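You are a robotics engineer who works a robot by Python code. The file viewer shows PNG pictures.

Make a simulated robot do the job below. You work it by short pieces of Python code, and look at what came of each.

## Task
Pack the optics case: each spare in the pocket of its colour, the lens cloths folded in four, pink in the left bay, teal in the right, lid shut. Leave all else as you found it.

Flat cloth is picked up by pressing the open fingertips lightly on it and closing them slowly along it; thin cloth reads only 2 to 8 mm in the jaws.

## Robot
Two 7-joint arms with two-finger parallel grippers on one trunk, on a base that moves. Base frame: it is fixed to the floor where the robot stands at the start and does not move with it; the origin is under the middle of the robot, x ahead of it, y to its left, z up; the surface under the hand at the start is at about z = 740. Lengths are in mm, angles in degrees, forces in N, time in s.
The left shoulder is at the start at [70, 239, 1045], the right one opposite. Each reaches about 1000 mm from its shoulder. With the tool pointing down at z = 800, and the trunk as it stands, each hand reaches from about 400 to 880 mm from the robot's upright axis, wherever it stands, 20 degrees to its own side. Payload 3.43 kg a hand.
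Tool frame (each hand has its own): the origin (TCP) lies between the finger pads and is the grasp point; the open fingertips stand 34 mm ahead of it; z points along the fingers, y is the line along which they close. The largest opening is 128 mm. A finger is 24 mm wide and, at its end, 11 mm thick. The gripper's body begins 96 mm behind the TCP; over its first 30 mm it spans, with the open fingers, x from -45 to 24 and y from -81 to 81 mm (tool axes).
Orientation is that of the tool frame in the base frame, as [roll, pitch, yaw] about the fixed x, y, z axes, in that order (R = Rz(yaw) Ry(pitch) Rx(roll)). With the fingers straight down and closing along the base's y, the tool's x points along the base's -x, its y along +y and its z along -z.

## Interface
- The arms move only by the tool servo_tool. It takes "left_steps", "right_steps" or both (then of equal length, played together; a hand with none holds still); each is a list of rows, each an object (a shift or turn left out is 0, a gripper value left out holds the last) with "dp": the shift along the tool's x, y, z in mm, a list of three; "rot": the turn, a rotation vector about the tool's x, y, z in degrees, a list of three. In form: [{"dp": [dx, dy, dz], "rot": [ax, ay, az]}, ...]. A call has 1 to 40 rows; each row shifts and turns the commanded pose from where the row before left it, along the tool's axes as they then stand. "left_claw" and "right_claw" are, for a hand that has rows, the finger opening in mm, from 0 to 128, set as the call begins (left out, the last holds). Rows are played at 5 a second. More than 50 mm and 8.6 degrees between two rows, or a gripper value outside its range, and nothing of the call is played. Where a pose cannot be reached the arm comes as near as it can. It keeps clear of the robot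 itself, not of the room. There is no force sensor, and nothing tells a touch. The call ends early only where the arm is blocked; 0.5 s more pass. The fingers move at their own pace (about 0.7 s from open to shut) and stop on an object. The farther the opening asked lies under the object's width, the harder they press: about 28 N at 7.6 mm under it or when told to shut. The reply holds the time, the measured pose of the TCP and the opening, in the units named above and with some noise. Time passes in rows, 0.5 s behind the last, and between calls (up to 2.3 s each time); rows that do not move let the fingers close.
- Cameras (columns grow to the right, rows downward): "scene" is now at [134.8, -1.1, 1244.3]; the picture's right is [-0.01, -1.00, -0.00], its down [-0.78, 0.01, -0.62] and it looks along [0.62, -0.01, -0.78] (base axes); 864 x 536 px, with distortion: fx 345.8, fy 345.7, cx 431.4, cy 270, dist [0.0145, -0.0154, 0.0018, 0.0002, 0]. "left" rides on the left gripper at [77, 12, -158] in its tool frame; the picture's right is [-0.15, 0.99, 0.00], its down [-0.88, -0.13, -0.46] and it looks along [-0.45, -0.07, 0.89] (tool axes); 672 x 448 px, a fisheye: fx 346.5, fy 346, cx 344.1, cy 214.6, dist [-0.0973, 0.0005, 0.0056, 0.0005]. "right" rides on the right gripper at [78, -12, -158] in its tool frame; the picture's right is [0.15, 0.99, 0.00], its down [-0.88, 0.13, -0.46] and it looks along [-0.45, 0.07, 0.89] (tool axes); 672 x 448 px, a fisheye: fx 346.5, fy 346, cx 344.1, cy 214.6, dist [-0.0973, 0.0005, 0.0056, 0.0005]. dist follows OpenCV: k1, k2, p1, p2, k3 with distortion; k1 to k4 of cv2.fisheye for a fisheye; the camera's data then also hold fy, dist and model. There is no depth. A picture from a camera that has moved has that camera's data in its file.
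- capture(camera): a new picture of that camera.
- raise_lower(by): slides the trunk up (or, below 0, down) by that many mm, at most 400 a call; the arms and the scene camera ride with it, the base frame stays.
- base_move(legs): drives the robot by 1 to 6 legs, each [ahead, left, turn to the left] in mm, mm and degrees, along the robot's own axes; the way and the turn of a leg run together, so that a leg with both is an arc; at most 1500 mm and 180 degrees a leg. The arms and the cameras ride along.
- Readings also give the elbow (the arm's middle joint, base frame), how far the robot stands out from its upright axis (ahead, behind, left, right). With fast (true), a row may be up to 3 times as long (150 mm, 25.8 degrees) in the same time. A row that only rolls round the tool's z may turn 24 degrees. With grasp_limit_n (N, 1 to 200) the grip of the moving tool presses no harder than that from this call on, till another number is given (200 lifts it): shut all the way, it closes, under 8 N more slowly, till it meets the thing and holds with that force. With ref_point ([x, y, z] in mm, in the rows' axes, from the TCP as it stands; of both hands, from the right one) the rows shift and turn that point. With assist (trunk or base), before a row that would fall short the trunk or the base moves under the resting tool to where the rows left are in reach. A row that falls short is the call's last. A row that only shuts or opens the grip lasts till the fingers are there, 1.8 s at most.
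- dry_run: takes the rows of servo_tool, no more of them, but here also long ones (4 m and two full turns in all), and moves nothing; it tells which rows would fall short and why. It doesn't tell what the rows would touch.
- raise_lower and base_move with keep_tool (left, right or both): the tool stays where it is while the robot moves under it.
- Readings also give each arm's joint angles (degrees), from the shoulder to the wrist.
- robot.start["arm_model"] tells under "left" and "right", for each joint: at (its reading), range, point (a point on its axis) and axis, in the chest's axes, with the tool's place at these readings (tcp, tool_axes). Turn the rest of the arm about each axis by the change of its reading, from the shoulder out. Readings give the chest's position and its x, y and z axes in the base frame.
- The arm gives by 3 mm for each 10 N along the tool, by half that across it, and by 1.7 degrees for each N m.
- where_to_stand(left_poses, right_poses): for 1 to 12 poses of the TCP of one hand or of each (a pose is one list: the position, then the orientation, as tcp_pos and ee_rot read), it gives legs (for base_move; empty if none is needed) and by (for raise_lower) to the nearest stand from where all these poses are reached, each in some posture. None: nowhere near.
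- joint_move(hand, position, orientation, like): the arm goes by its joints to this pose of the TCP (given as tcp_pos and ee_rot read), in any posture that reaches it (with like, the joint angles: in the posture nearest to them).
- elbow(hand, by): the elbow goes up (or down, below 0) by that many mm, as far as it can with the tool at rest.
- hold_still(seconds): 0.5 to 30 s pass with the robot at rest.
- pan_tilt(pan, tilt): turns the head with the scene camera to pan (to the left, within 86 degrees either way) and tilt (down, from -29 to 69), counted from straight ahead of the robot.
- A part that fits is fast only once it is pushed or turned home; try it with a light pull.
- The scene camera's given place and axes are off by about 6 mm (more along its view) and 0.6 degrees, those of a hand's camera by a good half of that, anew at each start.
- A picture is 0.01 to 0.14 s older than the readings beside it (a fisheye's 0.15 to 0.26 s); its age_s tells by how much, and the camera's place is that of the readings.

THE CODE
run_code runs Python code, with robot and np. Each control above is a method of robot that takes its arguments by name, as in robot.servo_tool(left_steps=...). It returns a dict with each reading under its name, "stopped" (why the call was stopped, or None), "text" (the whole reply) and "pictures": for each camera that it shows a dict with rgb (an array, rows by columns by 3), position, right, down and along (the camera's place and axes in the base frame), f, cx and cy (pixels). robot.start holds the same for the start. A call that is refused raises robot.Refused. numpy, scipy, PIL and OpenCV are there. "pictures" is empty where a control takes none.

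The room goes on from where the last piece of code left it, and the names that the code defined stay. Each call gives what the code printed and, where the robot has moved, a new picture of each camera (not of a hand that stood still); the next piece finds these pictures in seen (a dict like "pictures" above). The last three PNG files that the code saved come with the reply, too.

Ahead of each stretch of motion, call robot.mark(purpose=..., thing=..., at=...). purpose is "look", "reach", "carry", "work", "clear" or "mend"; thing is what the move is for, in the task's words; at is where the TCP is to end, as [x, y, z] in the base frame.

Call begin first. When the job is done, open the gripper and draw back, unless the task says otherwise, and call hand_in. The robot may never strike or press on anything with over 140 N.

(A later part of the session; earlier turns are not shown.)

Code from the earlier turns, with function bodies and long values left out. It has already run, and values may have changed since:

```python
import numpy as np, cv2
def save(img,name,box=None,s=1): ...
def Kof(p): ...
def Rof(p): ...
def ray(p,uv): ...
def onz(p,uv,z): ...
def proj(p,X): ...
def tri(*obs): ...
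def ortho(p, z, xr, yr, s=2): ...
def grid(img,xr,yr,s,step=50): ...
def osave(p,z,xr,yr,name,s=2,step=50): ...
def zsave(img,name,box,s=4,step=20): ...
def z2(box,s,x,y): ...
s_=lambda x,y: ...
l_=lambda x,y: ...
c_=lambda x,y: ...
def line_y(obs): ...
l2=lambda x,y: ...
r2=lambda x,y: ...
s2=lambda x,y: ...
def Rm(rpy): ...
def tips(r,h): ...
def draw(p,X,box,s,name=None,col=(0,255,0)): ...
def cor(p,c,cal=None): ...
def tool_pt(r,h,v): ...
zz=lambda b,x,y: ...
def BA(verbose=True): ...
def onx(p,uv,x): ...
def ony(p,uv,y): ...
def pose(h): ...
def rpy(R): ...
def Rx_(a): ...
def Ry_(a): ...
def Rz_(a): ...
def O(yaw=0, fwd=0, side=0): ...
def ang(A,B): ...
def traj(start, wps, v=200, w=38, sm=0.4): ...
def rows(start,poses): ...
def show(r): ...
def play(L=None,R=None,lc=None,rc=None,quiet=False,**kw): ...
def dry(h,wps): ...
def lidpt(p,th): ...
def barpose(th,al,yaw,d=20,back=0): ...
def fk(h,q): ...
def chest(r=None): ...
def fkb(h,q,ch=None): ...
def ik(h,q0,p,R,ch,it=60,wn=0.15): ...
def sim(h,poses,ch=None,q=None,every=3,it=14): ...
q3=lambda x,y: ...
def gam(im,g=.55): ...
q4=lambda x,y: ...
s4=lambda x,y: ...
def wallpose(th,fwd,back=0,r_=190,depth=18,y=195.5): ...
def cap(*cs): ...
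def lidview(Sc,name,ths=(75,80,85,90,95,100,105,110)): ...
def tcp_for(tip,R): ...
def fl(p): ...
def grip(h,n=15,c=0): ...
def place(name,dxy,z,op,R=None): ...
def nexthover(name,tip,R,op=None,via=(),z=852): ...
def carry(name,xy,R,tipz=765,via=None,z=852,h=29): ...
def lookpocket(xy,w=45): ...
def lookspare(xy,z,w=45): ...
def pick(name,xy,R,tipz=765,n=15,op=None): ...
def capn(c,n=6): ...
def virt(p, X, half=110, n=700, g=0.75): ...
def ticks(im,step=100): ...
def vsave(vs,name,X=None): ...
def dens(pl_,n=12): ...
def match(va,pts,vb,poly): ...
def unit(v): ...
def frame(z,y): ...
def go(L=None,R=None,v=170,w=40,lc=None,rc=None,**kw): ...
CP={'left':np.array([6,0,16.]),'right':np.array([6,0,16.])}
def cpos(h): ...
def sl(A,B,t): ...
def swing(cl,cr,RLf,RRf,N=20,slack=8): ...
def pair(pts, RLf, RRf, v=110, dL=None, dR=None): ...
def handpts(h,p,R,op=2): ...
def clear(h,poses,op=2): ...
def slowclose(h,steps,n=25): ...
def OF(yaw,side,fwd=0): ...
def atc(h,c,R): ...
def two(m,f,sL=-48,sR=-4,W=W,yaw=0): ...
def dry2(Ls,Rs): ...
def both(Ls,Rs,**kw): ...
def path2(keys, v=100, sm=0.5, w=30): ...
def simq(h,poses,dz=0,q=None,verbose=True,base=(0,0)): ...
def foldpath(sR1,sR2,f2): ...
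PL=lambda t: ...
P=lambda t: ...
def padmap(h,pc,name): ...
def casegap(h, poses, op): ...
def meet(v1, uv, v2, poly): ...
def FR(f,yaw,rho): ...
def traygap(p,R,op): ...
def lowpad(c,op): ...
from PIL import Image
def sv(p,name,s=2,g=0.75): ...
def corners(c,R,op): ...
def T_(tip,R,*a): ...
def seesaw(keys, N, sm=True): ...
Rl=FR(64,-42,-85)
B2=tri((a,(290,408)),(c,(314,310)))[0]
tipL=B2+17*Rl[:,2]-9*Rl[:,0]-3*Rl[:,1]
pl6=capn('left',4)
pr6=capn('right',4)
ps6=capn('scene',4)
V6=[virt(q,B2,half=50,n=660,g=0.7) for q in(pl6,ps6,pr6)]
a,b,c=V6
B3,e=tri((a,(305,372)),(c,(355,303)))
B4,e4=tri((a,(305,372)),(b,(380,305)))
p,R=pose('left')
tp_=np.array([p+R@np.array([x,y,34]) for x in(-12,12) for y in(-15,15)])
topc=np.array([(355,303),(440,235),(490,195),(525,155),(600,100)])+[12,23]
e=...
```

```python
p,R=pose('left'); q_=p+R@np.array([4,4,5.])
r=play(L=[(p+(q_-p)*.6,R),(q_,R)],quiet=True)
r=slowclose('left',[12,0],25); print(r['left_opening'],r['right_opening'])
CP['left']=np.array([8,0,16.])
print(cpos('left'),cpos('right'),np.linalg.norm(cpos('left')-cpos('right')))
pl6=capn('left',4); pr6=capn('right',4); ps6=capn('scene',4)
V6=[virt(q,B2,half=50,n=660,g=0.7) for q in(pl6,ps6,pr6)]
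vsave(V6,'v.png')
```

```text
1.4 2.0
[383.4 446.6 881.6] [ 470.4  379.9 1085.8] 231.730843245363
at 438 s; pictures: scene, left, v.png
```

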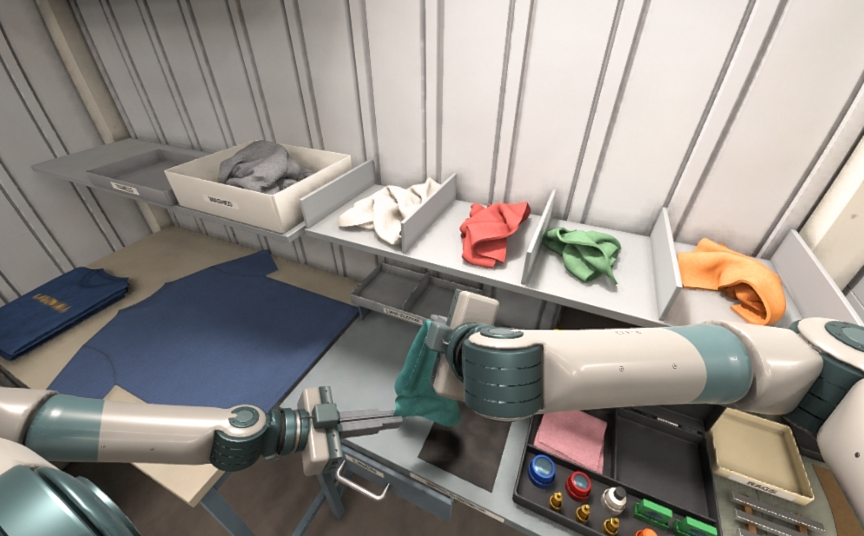

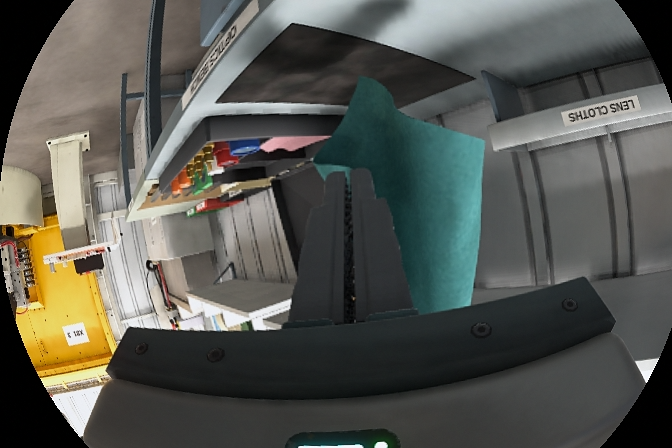

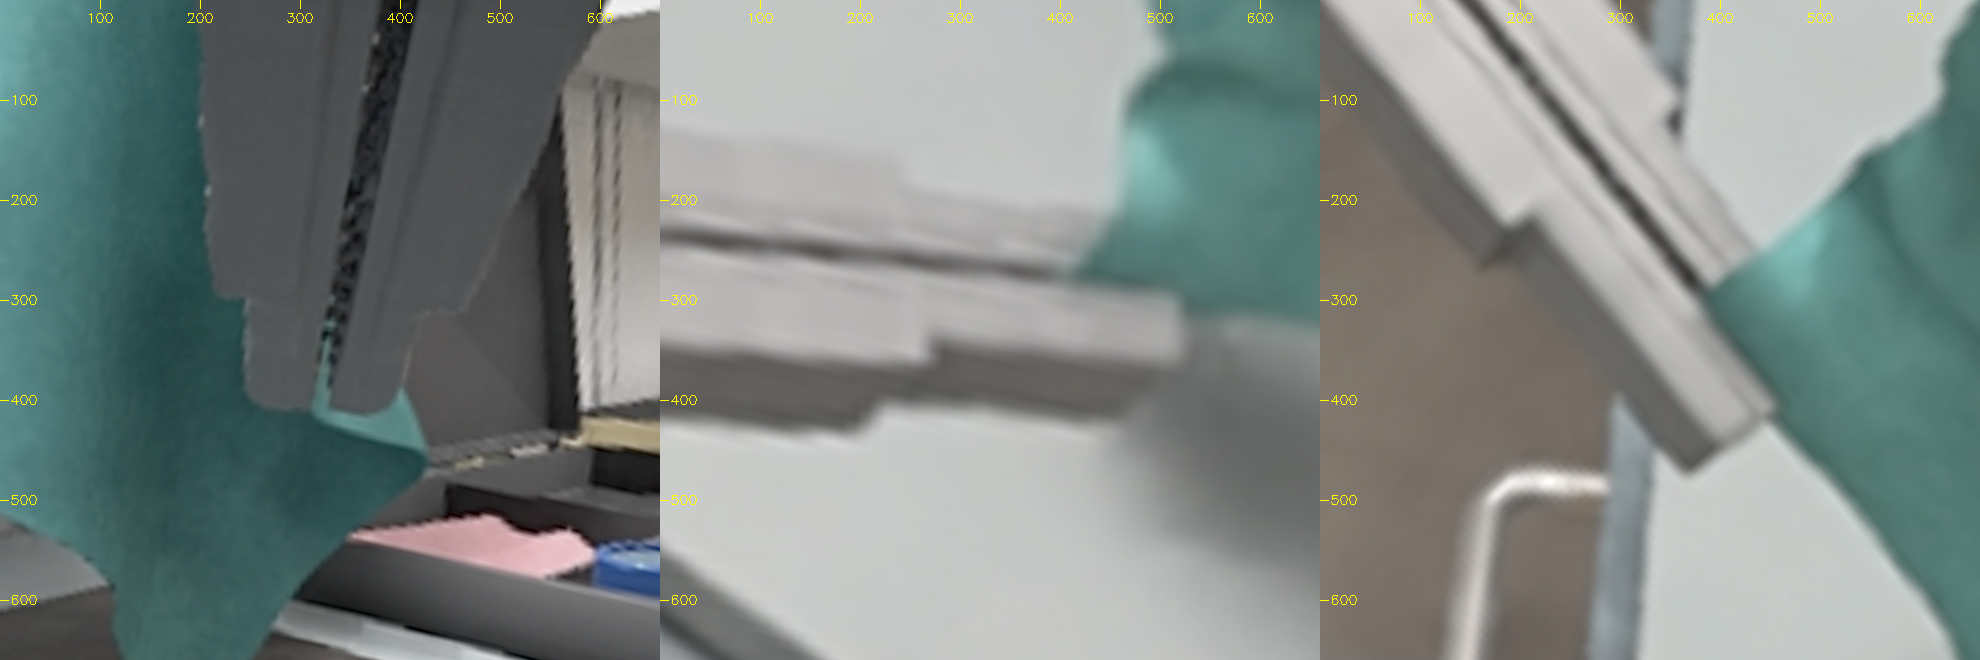

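```python
W=243.
def tw(m,f,sL,sR): return two(m,f,sL,sR,W)
for yc in (530,490):
  print('yc',yc)
  keys=[((345,yc,1010),25,-10,20),((348,yc,945),15,-8,18),((430,yc,905),10,-5,12),((510,yc,850),10,-5,10),((568,yc,805),15,-5,10),((490,yc,852),35,-5,12),((390,yc,815),52,-8,18),((352,yc,762),62,-10,22)]
  P_=[tw(*k) for k in keys]
  print(robot.dry_run(left_steps=rows(pose('left'),[p[0] for p in P_]),right_steps=rows(pose('right'),[p[1] for p in P_]))['text'])
  _=simq('right',[p[1] for p in P_])
  if yc==530: _=simq('left',[p[0] for p in P_])
```

```text
yc 530
left hand would fall short: row 1, 2, 3, 4, 5, 6, 7 (row 1: joint 5 at its end (1 is at the shoulder); short by 181.0 mm and 48.0 degrees; another posture of the arm reaches the last pose; with assist the robot looks for a place from which the rows are in reach)
r [ 337.  409. 1027.] q [ 88. -11. -99. 120.  53. -84.  40.] err 0 0 elb [ 438.   55. 1270.] wr [ 244.  329. 1228.]
r [343. 410. 963.] q [  80.   -8. -100.  113.   56.  -79.   33.] err 0 0 elb [ 436.   36. 1211.] wr [ 285.  337. 1180.]
r [427. 412. 923.] q [ 76.  -7. -97.  95.  63. -77.  14.] err 0 0 elb [ 430.   29. 1180.] wr [ 387.  363. 1150.]
r [507. 412. 868.] q [ 69.  -9. -93.  76.  61. -75.  -3.] err 0 0 elb [ 414.   40. 1136.] wr [ 467.  371. 1097.]
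r [563. 412. 822.] q [ 64. -11. -90.  64.  52. -70. -12.] err 0 0 elb [ 395.   56. 1102.] wr [ 503.  371. 1047.]
r [480. 412. 867.] q [ 59.  -7. -95.  93.  23. -85.   9.] err 0 0 elb [ 384.   27. 1068.] wr [ 347.  363. 1056.]
r [376. 410. 826.] q [ 33.  -4. -95. 102. -19. -88.  -1.] err 0 0 elb [254.   5. 929.] wr [199. 337. 965.]
r [336. 409. 771.] q [ 15.  -1. -88.  95. -45. -71.  -5.] err 0 0 elb [133. -18. 872.] wr [143. 320. 873.]
l [ 338.  646. 1026.] q [-23. 140. -39. 138. 122.  16. -88.] err 0 0 elb [ 169.  714. 1566.] wr [ 240.  688. 1236.]
l [344. 646. 961.] q [-39. 143. -30. 133. 128.  14. -85.] err 0 0 elb [ 256.  694. 1524.] wr [ 283.  679. 1187.]
l [427. 645. 921.] q [-51. 146. -16. 118. 116.   3. -63.] err 0 0 elb [ 315.  669. 1484.] wr [ 386.  666. 1153.]
l [507. 645. 866.] q [-65. 129.  15. 102.  97. -23. -52.] err 0 0 elb [ 290.  749. 1374.] wr [ 466.  666. 1098.]
l [564. 645. 821.] q [-66. 138.  12.  92. 105. -10. -57.] err 86 7 elb [ 331.  706. 1386.] wr [ 523.  666. 1111.]
l [480. 645. 866.] q [ -64.  138.   -9.  117.  147.   35. -104.] err 0 0 elb [ 321.  715. 1392.] wr [ 346.  666. 1058.]
l [377. 646. 825.] q [ -66.  110.   -0.  123.  127.   54. -123.] err 118 12 elb [ 171.  826. 1313.] wr [ 244.  679. 1018.]
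l [337. 646. 770.] q [ -66.  110.    0.  121.  108.   79. -118.] err 303 33 elb [ 170.  827. 1313.] wr [ 250.  688. 1015.]
yc 490
left hand would fall short: row 1, 2, 3, 4, 5, 6, 7 (row 1: joint 5 at its end (1 is at the shoulder); short by 159.0 mm and 49.0 degrees; another posture of the arm reaches the last pose; with assist the robot looks for a place from which the rows are in reach)
r [ 337.  369. 1027.] q [  89.   -6. -100.  126.   52.  -85.   42.] err 0 0 elb [ 445.   21. 1275.] wr [ 244.  289. 1228.]
r [343. 370. 963.] q [  81.   -3. -101.  119.   55.  -78.   34.] err 0 0 elb [ 443.    0. 1217.] wr [ 285.  297. 1180.]
r [427. 372. 923.] q [ 77.  -2. -98. 101.  63. -76.  15.] err 0 0 elb [ 438.  -10. 1185.] wr [ 387.  323. 1150.]
r [507. 372. 868.] q [ 70.  -3. -94.  83.  61. -74.  -1.] err 0 0 elb [ 422.   -1. 1138.] wr [ 467.  331. 1097.]
r [563. 372. 822.] q [ 64.  -5. -91.  71.  52. -70. -10.] err 0 0 elb [ 405.   13. 1101.] wr [ 503.  331. 1047.]
r [480. 372. 867.] q [ 60.  -2. -96.  99.  23. -86.  10.] err 0 0 elb [ 391.  -12. 1069.] wr [ 347.  323. 1056.]
r [376. 370. 826.] q [ 34.   1. -95. 108. -19. -89.  -1.] err 0 0 elb [258. -34. 927.] wr [199. 297. 965.]
r [336. 369. 771.] q [ 14.   5. -88. 100. -45. -70.  -6.] err 0 0 elb [132. -58. 870.] wr [143. 280. 873.]
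at 438 s; pictures: scene
```

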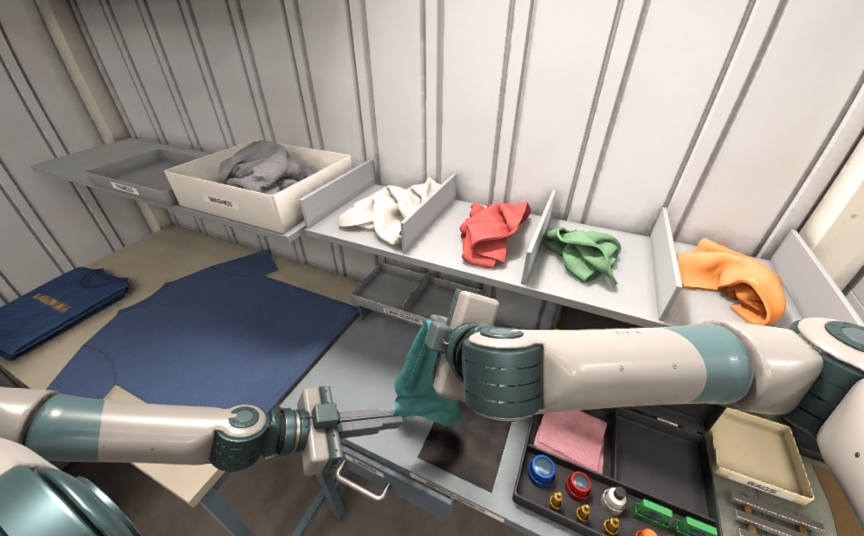

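```python
yc=530
rest=[((348,yc,945),15,-10,18),((430,yc,905),10,-8,12),((510,yc,850),10,-5,10),((568,yc,805),15,-5,10),((490,yc,852),35,-5,12),((390,yc,815),52,-8,15),((352,yc,762),62,-10,18)]
RLf=OF(-90,-15,25); RRf=OF(90,20,25)
cl0,cr0=cpos('left'),cpos('right')
for nm,Rm1,Rm2 in [('a',OF(-90,-52,32),OF(-90,-38,28)),('b',OF(-90,-58,40),OF(-90,-40,35)),('c',OF(-90,-45,35),OF(-90,-32,30)),('d',OF(-90,-50,50),OF(-90,-35,42))]:
    Ls,Rs=seesaw([((385,530,905),(435,385,1070),Rm1,sl(pose('right')[1],RRf,.33)),((368,605,955),(390,398,1040),Rm2,sl(pose('right')[1],RRf,.66)),((348,yc+W/2,1005),(348,yc-W/2,1005),RLf,RRf)],21)
    t=robot.dry_run(left_steps=rows(pose('left'),Ls+[tw(*k)[0] for k in rest]))['text']; print(nm,t[:260])
    qs=simq('left',Ls[2::3]+[tw(*k)[0] for k in rest],verbose=False); print(np.array(qs)[:,4:].round().T)
```

```text
a left hand would fall short: row 27 (row 27: joint 5 at its end (1 is at the shoulder); short by 69.0 mm and 11.0 degrees; another posture of the arm reaches the last pose; with assist the robot looks for a place from which the rows are in reach)
[[ 105.  105.  103.   98.   92.   85.   80.   74.   74.   67.   63.   40.  -40.  -76.]
 [  -8.  -48.  -65.  -72.  -76.  -81.  -84.  -81.  -77.  -76.  -67.  -42.  -31.  -39.]
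 [ -73.  -94. -102.  -94.  -84.  -75.  -69.  -61.  -59.  -62.  -66.  -39.   27.   52.]]
b every row is in reach
[[ 106.  106.  105.  100.   92.   85.   80.   74.   74.   67.   63.   40.  -40.  -76.]
 [ -16.  -58.  -73.  -74.  -76.  -80.  -84.  -81.  -77.  -76.  -67.  -42.  -31.  -39.]
 [ -79. -103. -113. -103.  -90.  -78.  -69.  -61.  -59.  -62.  -66.  -39.   27.   52.]]
c left hand would fall short: row 25, 26, 27, 28 (row 25: joint 1 at its end (1 is at the shoulder); short by 44.0 mm and 2.0 degrees; another posture of the arm reaches the last pose; with assist the robot looks for a place from which the rows are in reach)
[[109. 104.  98.  91.  86.  83.  80.  74.  74.  67.  63.  40. -40. -76.]
 [  4. -30. -52. -67. -76. -81. -84. -81. -77. -76. -67. -42. -31. -39.]
 [-75. -91. -97. -89. -81. -74. -69. -61. -59. -62. -66. -39.  27.  52.]]
d every row is in reach
[[  97.  102.   99.   93.   87.   82.   80.   74.   74.   67.   63.   40.  -40.  -76.]
 [  -4.  -47.  -64.  -70.  -75.  -80.  -84.  -81.  -77.  -76.  -67.  -42.  -31.  -39.]
 [ -71. -106. -117. -105.  -92.  -78.  -69.  -61.  -59.  -62.  -66.  -39.   27.   52.]]
at 438 s; pictures: scene
```

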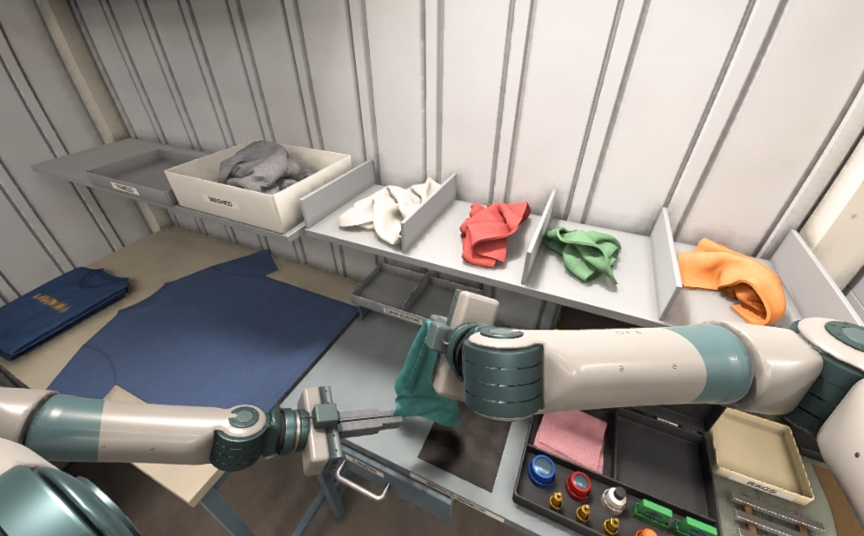

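```python
Ls,Rs=seesaw([((385,530,925),(435,385,1080),OF(-90,-58,42),sl(pose('right')[1],RRf,.33)),((368,607,975),(390,396,1048),OF(-90,-40,36),sl(pose('right')[1],RRf,.66)),((345,yc+W/2,1008),(345,yc-W/2,1008),RLf,RRf)],21)
t=robot.dry_run(left_steps=rows(pose('left'),Ls+[tw(*k)[0] for k in rest]),right_steps=rows(pose('right'),Rs+[tw(*k)[1] for k in rest]))['text']; print(t)
if 'every row' in t and 'short' not in t:
    robot.mark(purpose="work",thing="teal lens cloth",at=fl(Ls[-1][0]))
    r=play(L=Ls,R=Rs)
    for _ in range(3): pl6=capn('left',4); pr6=capn('right',4); ps6=capn('scene',4)
    print(pl6['var'],pr6['var'],ps6['var'],np.linalg.norm(cpos('left')-cpos('right')))
    V6=[virt(q,[345,yc,890],half=190,n=660,g=0.7) for q in(pl6,ps6,pr6)]
    vsave(V6,'v.png')
```

```text
every row is in reach
Traceback (most recent call last):
  File "code200", line 5, in <module>
    r=play(L=Ls,R=Rs)
  File "code10", line 54, in play
    r=robot.servo_tool(**k,**kw);LAST['r']=r
Refused: row 6 steps farther than a row can; nothing moved
at 438 s; pictures: scene
```

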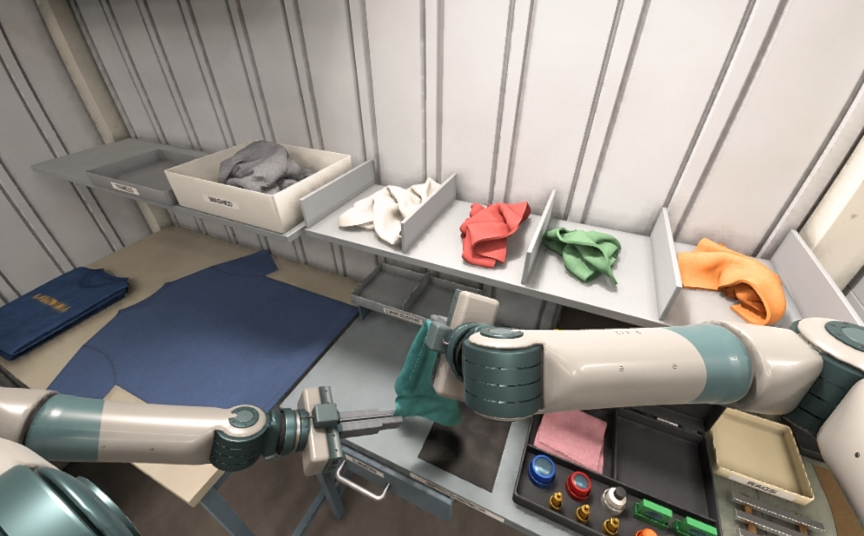

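```python
Ls,Rs=seesaw([((385,530,925),(435,385,1080),OF(-90,-58,42),sl(pose('right')[1],RRf,.33)),((368,607,975),(390,396,1048),OF(-90,-40,36),sl(pose('right')[1],RRf,.66)),((345,yc+W/2,1008),(345,yc-W/2,1008),RLf,RRf)],26)
mx=lambda Q:(max(np.linalg.norm(r_['dp']) for r_ in Q),max(np.linalg.norm(r_.get('rot',[0,0,0])) for r_ in Q))
print(mx(rows(pose('left'),Ls)),mx(rows(pose('right'),Rs)))
t=robot.dry_run(left_steps=rows(pose('left'),Ls+[tw(*k)[0] for k in rest]),right_steps=rows(pose('right'),Rs+[tw(*k)[1] for k in rest]))['text']; print(t)
if 'every row' in t and 'short' not in t:
    robot.mark(purpose="work",thing="teal lens cloth",at=fl(Ls[-1][0]))
    r=play(L=Ls,R=Rs)
    for _ in range(3): pl6=capn('left',4); pr6=capn('right',4); ps6=capn('scene',4)
    print(pl6['var'],pr6['var'],ps6['var'],np.linalg.norm(cpos('left')-cpos('right')))
    V6=[virt(q,[345,yc,890],half=190,n=660,g=0.7) for q in(pl6,ps6,pr6)]
    vsave(V6,'v.png')
```

```text
(np.float64(13.98314263628109), np.float64(7.621607731796834)) (np.float64(8.82579379811802), np.float64(1.2427349835388066))
every row is in reach
left [335.2, 648.8, 1022.9] [154.2, 13.5, 83.4] open 1.4 q [-46.0, 65.2, 50.6, 135.4, 82.4, -74.6, -68.0] elb [-76.7, 820.5, 1163.8]
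right [336.7, 409.0, 1024.0] [-153.6, 17.7, -81.2] open 2.0 q [73.6, -9.9, -89.3, 120.0, 45.6, -98.4, 28.3] elb [423.5, 46.9, 1170.0]
t 443.7 base [-45.5, 176.7, -0.1] chest [-42.8, 184.1, 1286.3] stopped None
8.897797530470521 6.171484153557256 0.7984549186935692 244.25249059823835
at 444 s; pictures: scene, right, left, v.png
```

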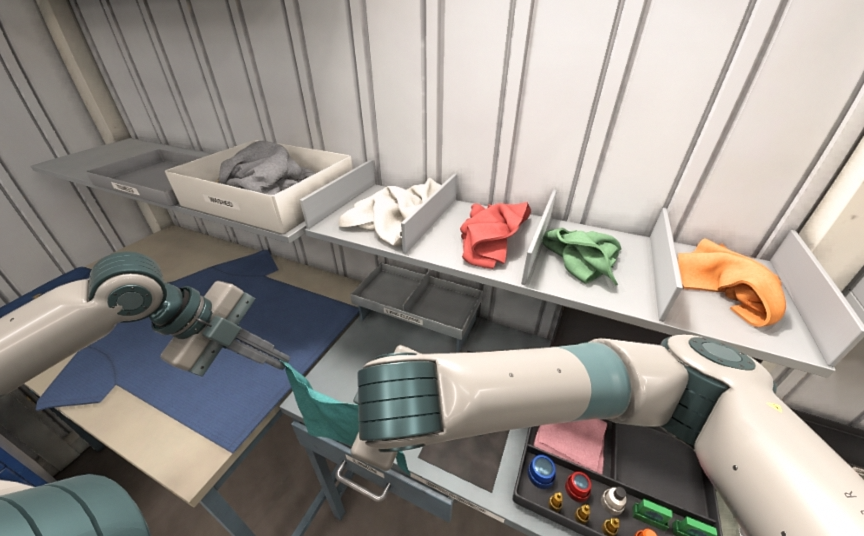

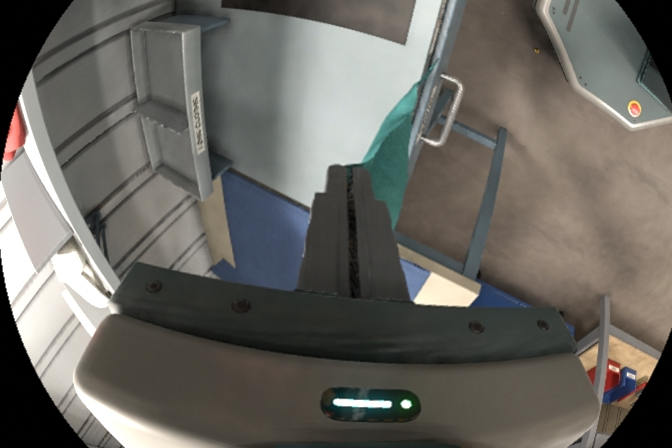

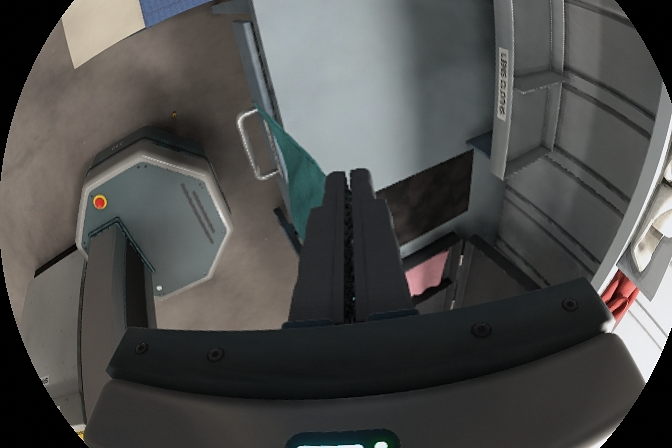

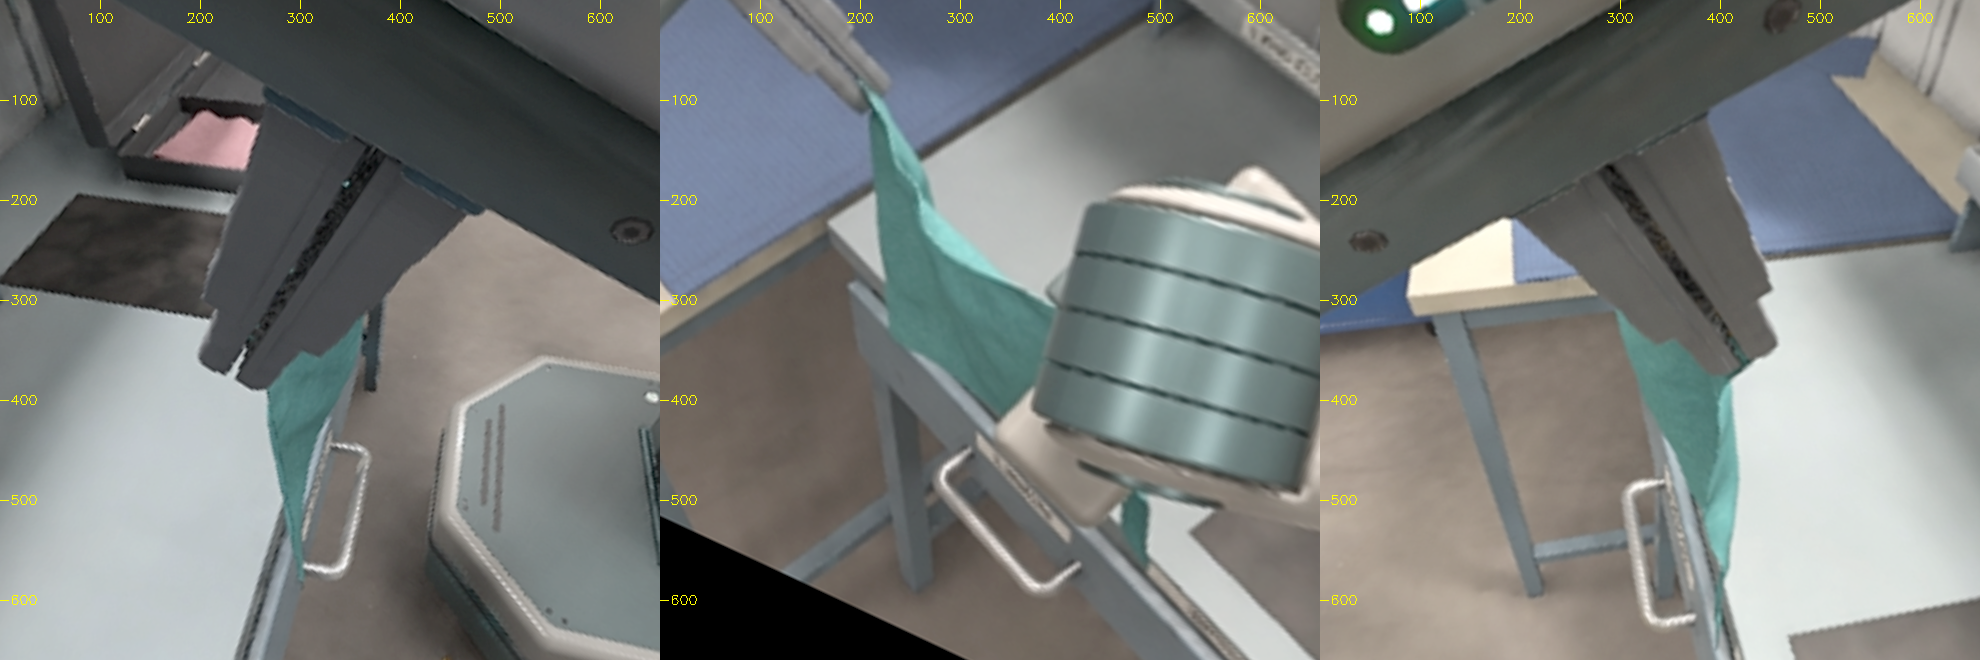

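```python
pl6=capn('left',6); pr6=capn('right',6); ps6=capn('scene',10)
A0=np.array([355,650,755.]);D0=np.array([355,405,755.])
va,vb=virt(pl6,A0,half=70,n=480),virt(ps6,A0,half=70,n=480); vc,vd=virt(pr6,D0,half=70,n=480),virt(ps6,D0,half=70,n=480)
vsave([va,vb,vc,vd],'v.png')
ve=virt(ps6,[350,580,980],half=100,n=800); vsave([ve],'v2.png',np.linspace(cpos('left'),cpos('right'),13))
```

```text
at 444 s; pictures: v.png, v2.png
```

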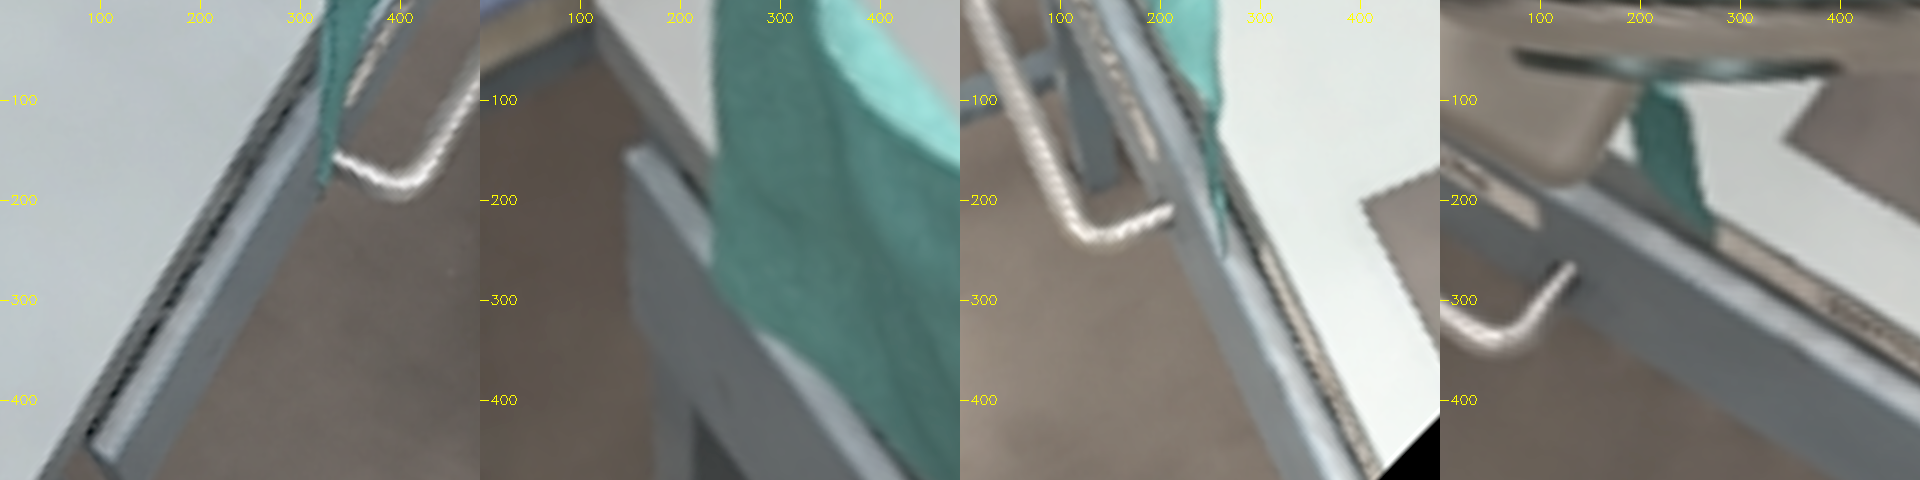

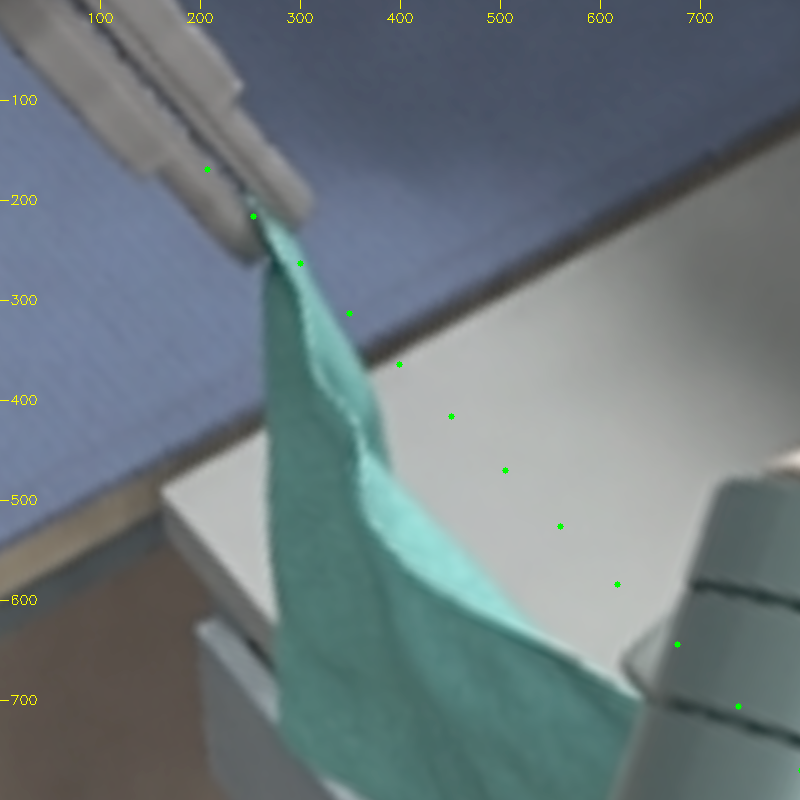

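```python
W=249.
keys=[((350,yc,942),17,-12,18),((435,yc,902),10,-8,13),((510,yc,850),10,-6,10),((556,yc,812),14,-6,10,70)]
Ls,Rs=path2(keys,v=100)
clear('left',Ls); clear('right',Rs)
robot.mark(purpose="work",thing="teal lens cloth",at=fl(Ls[-1][0]))
r=both(Ls,Rs)
for _ in range(2): pl6=capn('left',4); pr6=capn('right',4); ps6=capn('scene',6)
xr,yr=(320,620),(380,700)
Image.fromarray(np.hstack([grid(gam(ortho(q,742,xr,yr,2),.7),xr,yr,2,step=20) for q in(pl6,ps6,pr6)])).save('o.png')
print(cpos('left'),cpos('right'))
```

```text
left lowest {'tip': 791, 'step': 830, 'body': 902, 'cam': 955, 'wrist': 1007} shelf gap 43
right lowest {'tip': 792, 'step': 831, 'body': 900, 'cam': 948, 'wrist': 1006} shelf gap 42
left [553.5, 649.6, 829.2] [166.1, 5.7, 88.5] open 1.4 q [24.1, 51.6, -24.7, 92.9, 56.8, -80.7, -73.2] elb [163.0, 746.5, 1044.0]
right [549.4, 408.8, 830.7] [-165.9, 9.9, -87.5] open 2.0 q [65.3, -9.4, -91.9, 68.5, 54.0, -70.7, -8.8] elb [401.0, 42.6, 1110.8]
t 449.6 base [-45.5, 176.7, -0.1] chest [-42.1, 182.9, 1285.3] stopped None
[557.5 655.9 813. ] [553.7 404.9 813.3]
at 450 s; pictures: scene, right, left, o.png
```

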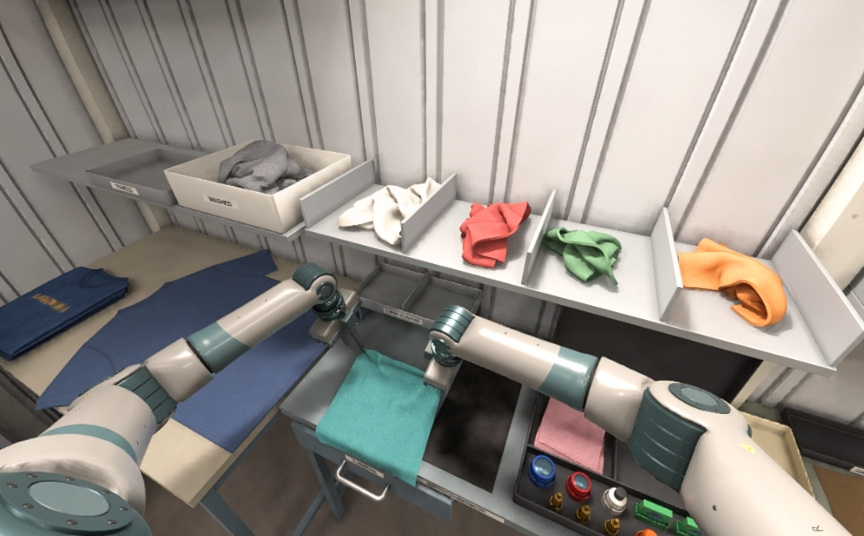

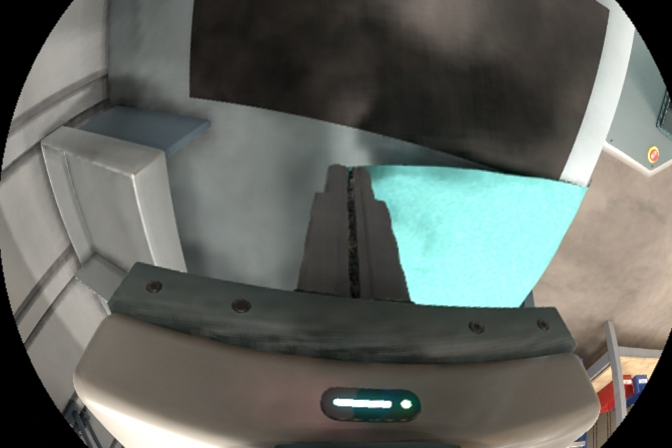

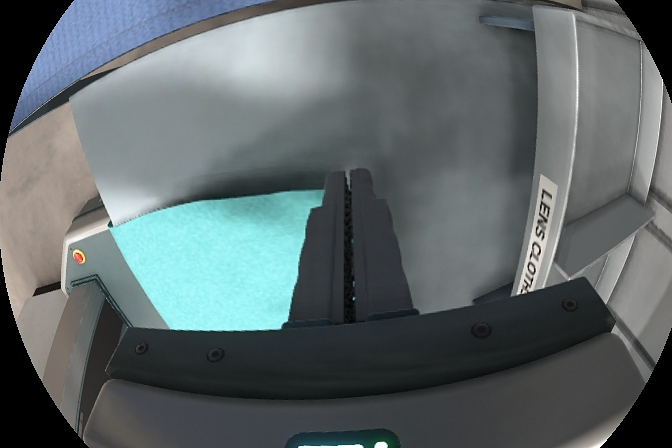

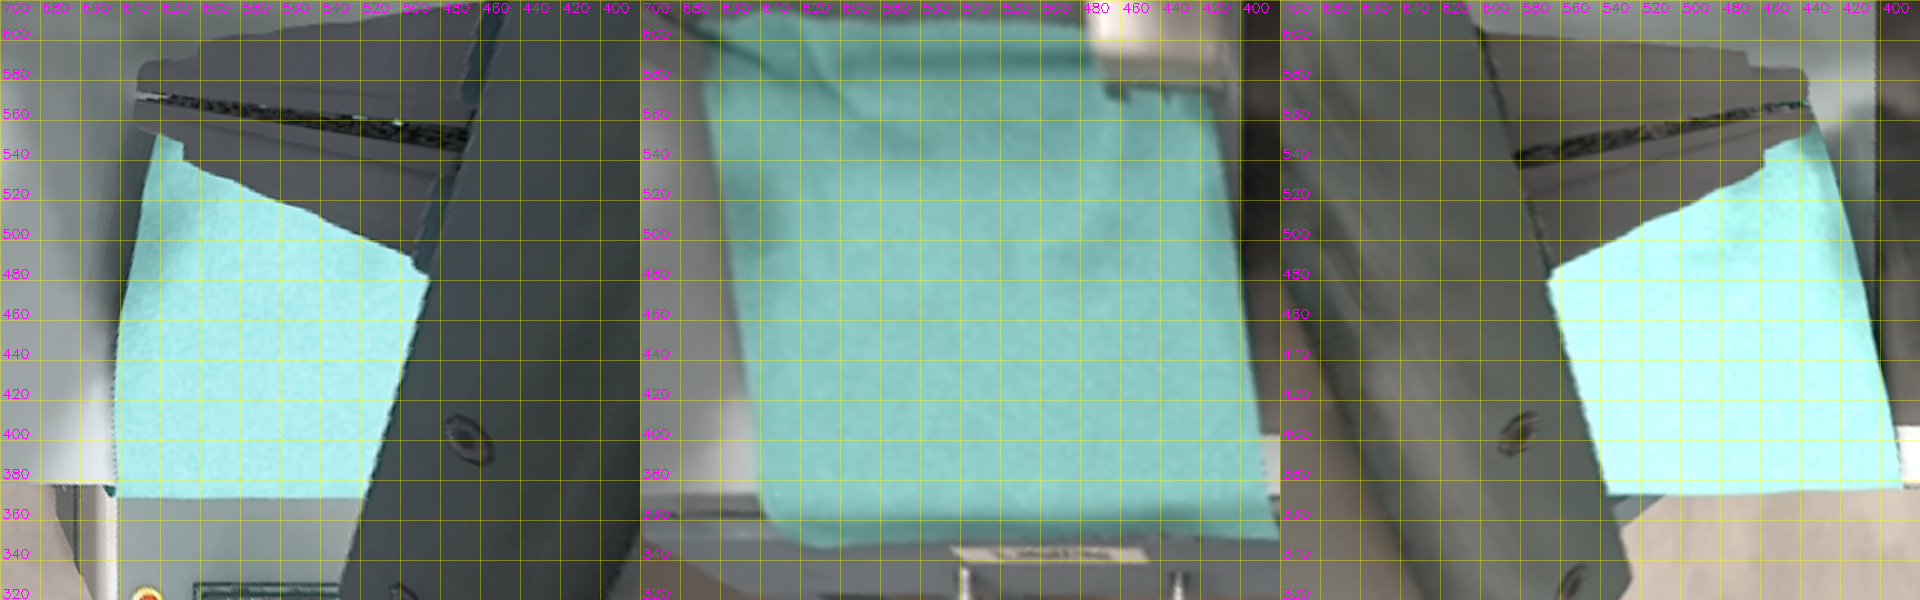

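```python
keys=[((574,519,806),16,-6,10,45,(0,W/2,0))]
Ls,Rs=path2(keys,v=45,sm=.3)
r=both(Ls,Rs)
for _ in range(2): pl6=capn('left',4); pr6=capn('right',4); ps6=capn('scene',8)
xr,yr=(320,620),(370,690)
Image.fromarray(np.hstack([grid(gam(ortho(q,742,xr,yr,2),.9),xr,yr,2,step=20) for q in(pl6,ps6,pr6)])).save('o.png')
vsave([virt(ps6,[365,635,735],half=50,n=600),virt(ps6,[365,400,735],half=50,n=600)],'v.png',[[374,y,z] for y in(360,380,400,640,660,680) for z in (740,712)])
print(cpos('left'),cpos('right'))
```

```text
left [568.3, 636.9, 821.6] [163.7, 5.7, 88.3] open 1.4 q [24.5, 49.7, -25.2, 92.3, 54.5, -78.5, -72.9] elb [169.8, 739.2, 1035.0]
right [569.4, 400.6, 822.0] [-163.8, 9.6, -87.0] open 2.0 q [65.8, -9.0, -93.6, 66.5, 53.2, -68.2, -9.7] elb [399.5, 39.1, 1111.4]
t 451.3 base [-45.5, 176.7, -0.1] chest [-42.0, 183.0, 1285.4] stopped None
[573.  643.2 805.5] [574.4 396.7 804.7]
at 451 s; pictures: scene, right, left, o.png, v.png
```

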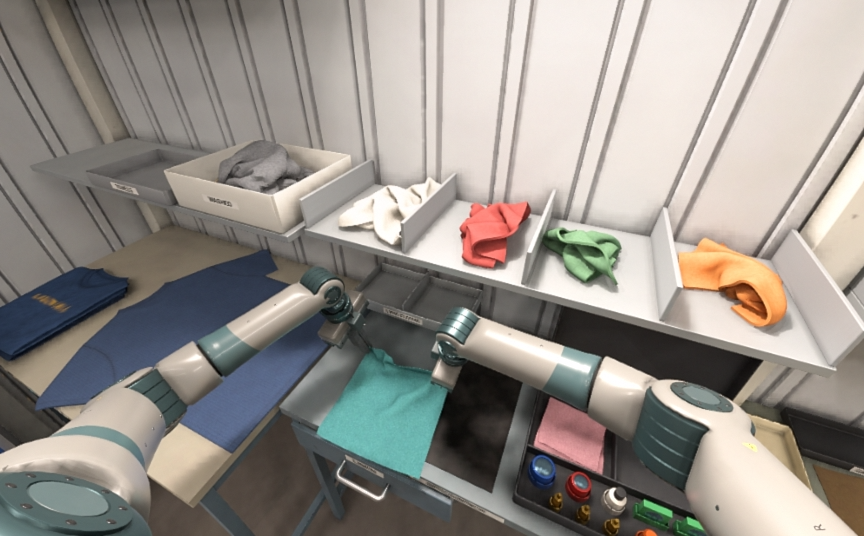

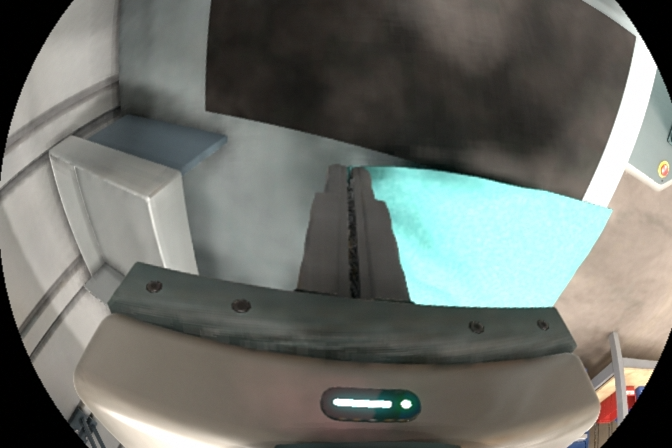

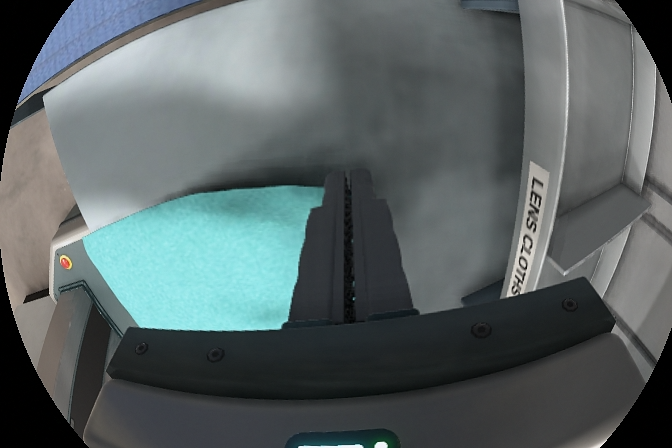

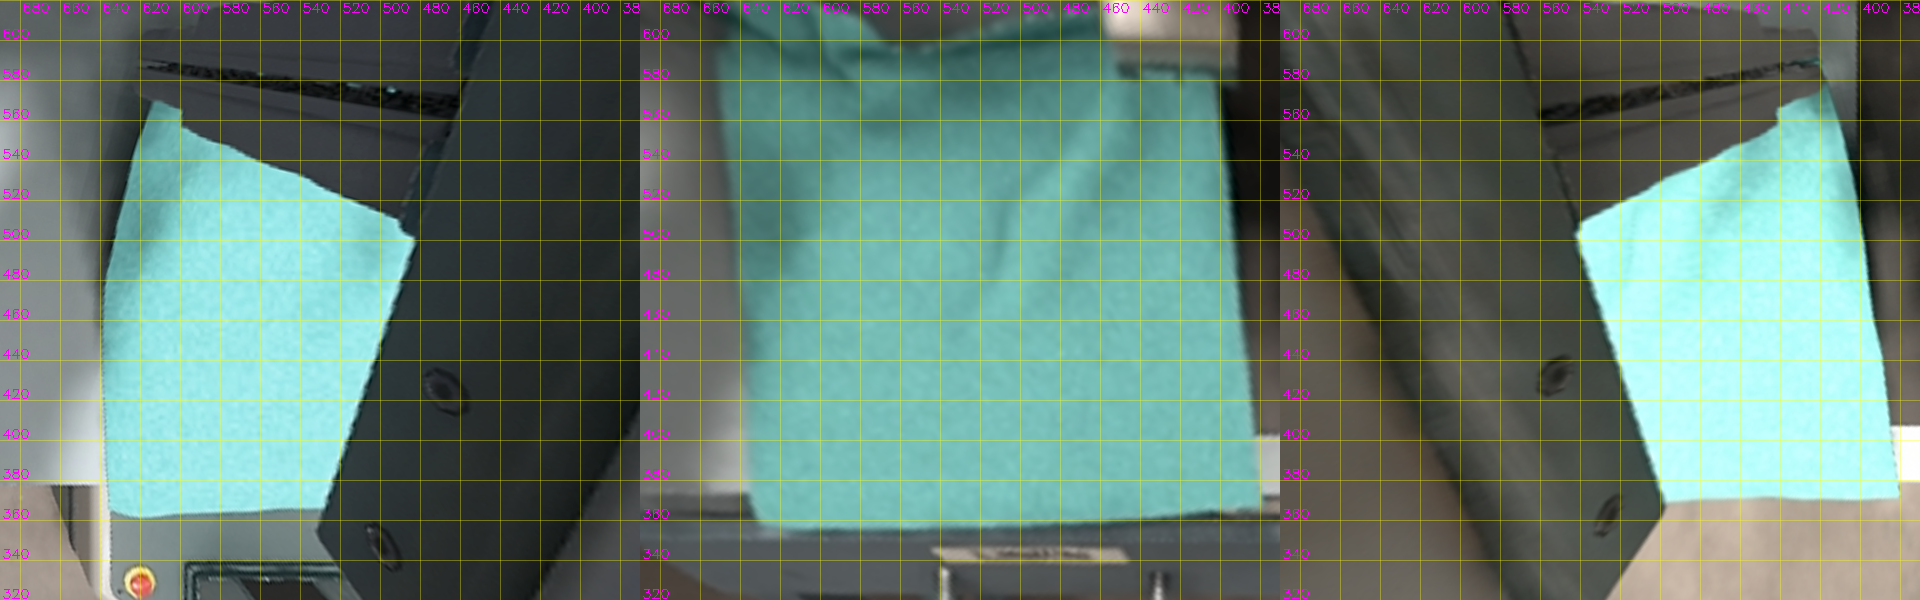

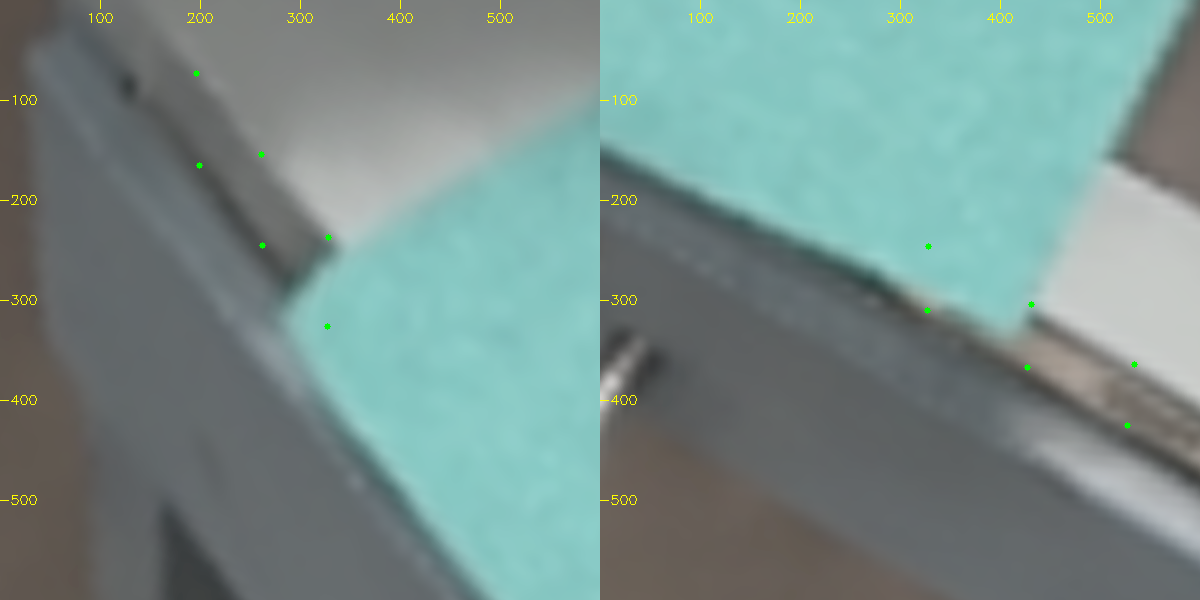

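```python
yc=535; W=250.
hv_=lambda dx,dz:(dx,W/2,dz)
keys=[((530,522,880),14,-8,12,130,hv_(1,1)),((450,528,956),15,-10,15,130,hv_(1,3)),((385,533,993),20,-14,18,110,hv_(0,3.5)),((345,yc,996),18,-14,18,70,hv_(0,3.5)),((348,yc,948),14,-12,18,80,hv_(0,3.5)),
      ((435,yc,902),10,-8,13,100,hv_(1.5,3.2)),((510,yc,850),10,-6,10,100,hv_(2.5,2.5)),((562,yc,811),15,-6,10,70,hv_(3.3,1))]
Ls,Rs=path2(keys,v=100); print(len(Ls))
clear('left',Ls); clear('right',Rs)
robot.mark(purpose="mend",thing="teal lens cloth",at=fl(Ls[-1][0]))
r=both(Ls,Rs)
for _ in range(2): pl6=capn('left',4); pr6=capn('right',4); ps6=capn('scene',8)
xr,yr=(320,620),(380,700)
Image.fromarray(np.hstack([grid(gam(ortho(q,742,xr,yr,2),.9),xr,yr,2,step=20) for q in(pl6,ps6,pr6)])).save('o.png')
vsave([virt(ps6,[365,660,735],half=50,n=600),virt(ps6,[365,410,735],half=50,n=600)],'v.png',[[374,y,z] for y in(360,380,400,660,680,700) for z in (740,712)])
print(cpos('left'),cpos('right'))
```

```text
34
left lowest {'tip': 789, 'step': 828, 'body': 897, 'cam': 951, 'wrist': 1003} shelf gap 36
right lowest {'tip': 789, 'step': 827, 'body': 895, 'cam': 944, 'wrist': 1002} shelf gap 38
left [561.1, 653.2, 828.4] [165.0, 6.0, 88.8] open 1.4 q [23.5, 49.9, -21.9, 91.5, 55.4, -80.9, -75.0] elb [167.1, 737.5, 1037.4]
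right [556.4, 413.8, 826.6] [-164.9, 9.8, -87.6] open 2.0 q [65.5, -10.3, -92.7, 66.7, 53.7, -69.6, -8.9] elb [399.9, 49.9, 1111.4]
t 458.6 base [-45.5, 176.7, -0.1] chest [-42.1, 183.2, 1285.8] stopped None
[565.4 659.5 812.2] [561.  409.9 809.2]
at 459 s; pictures: scene, right, left, o.png, v.png
```

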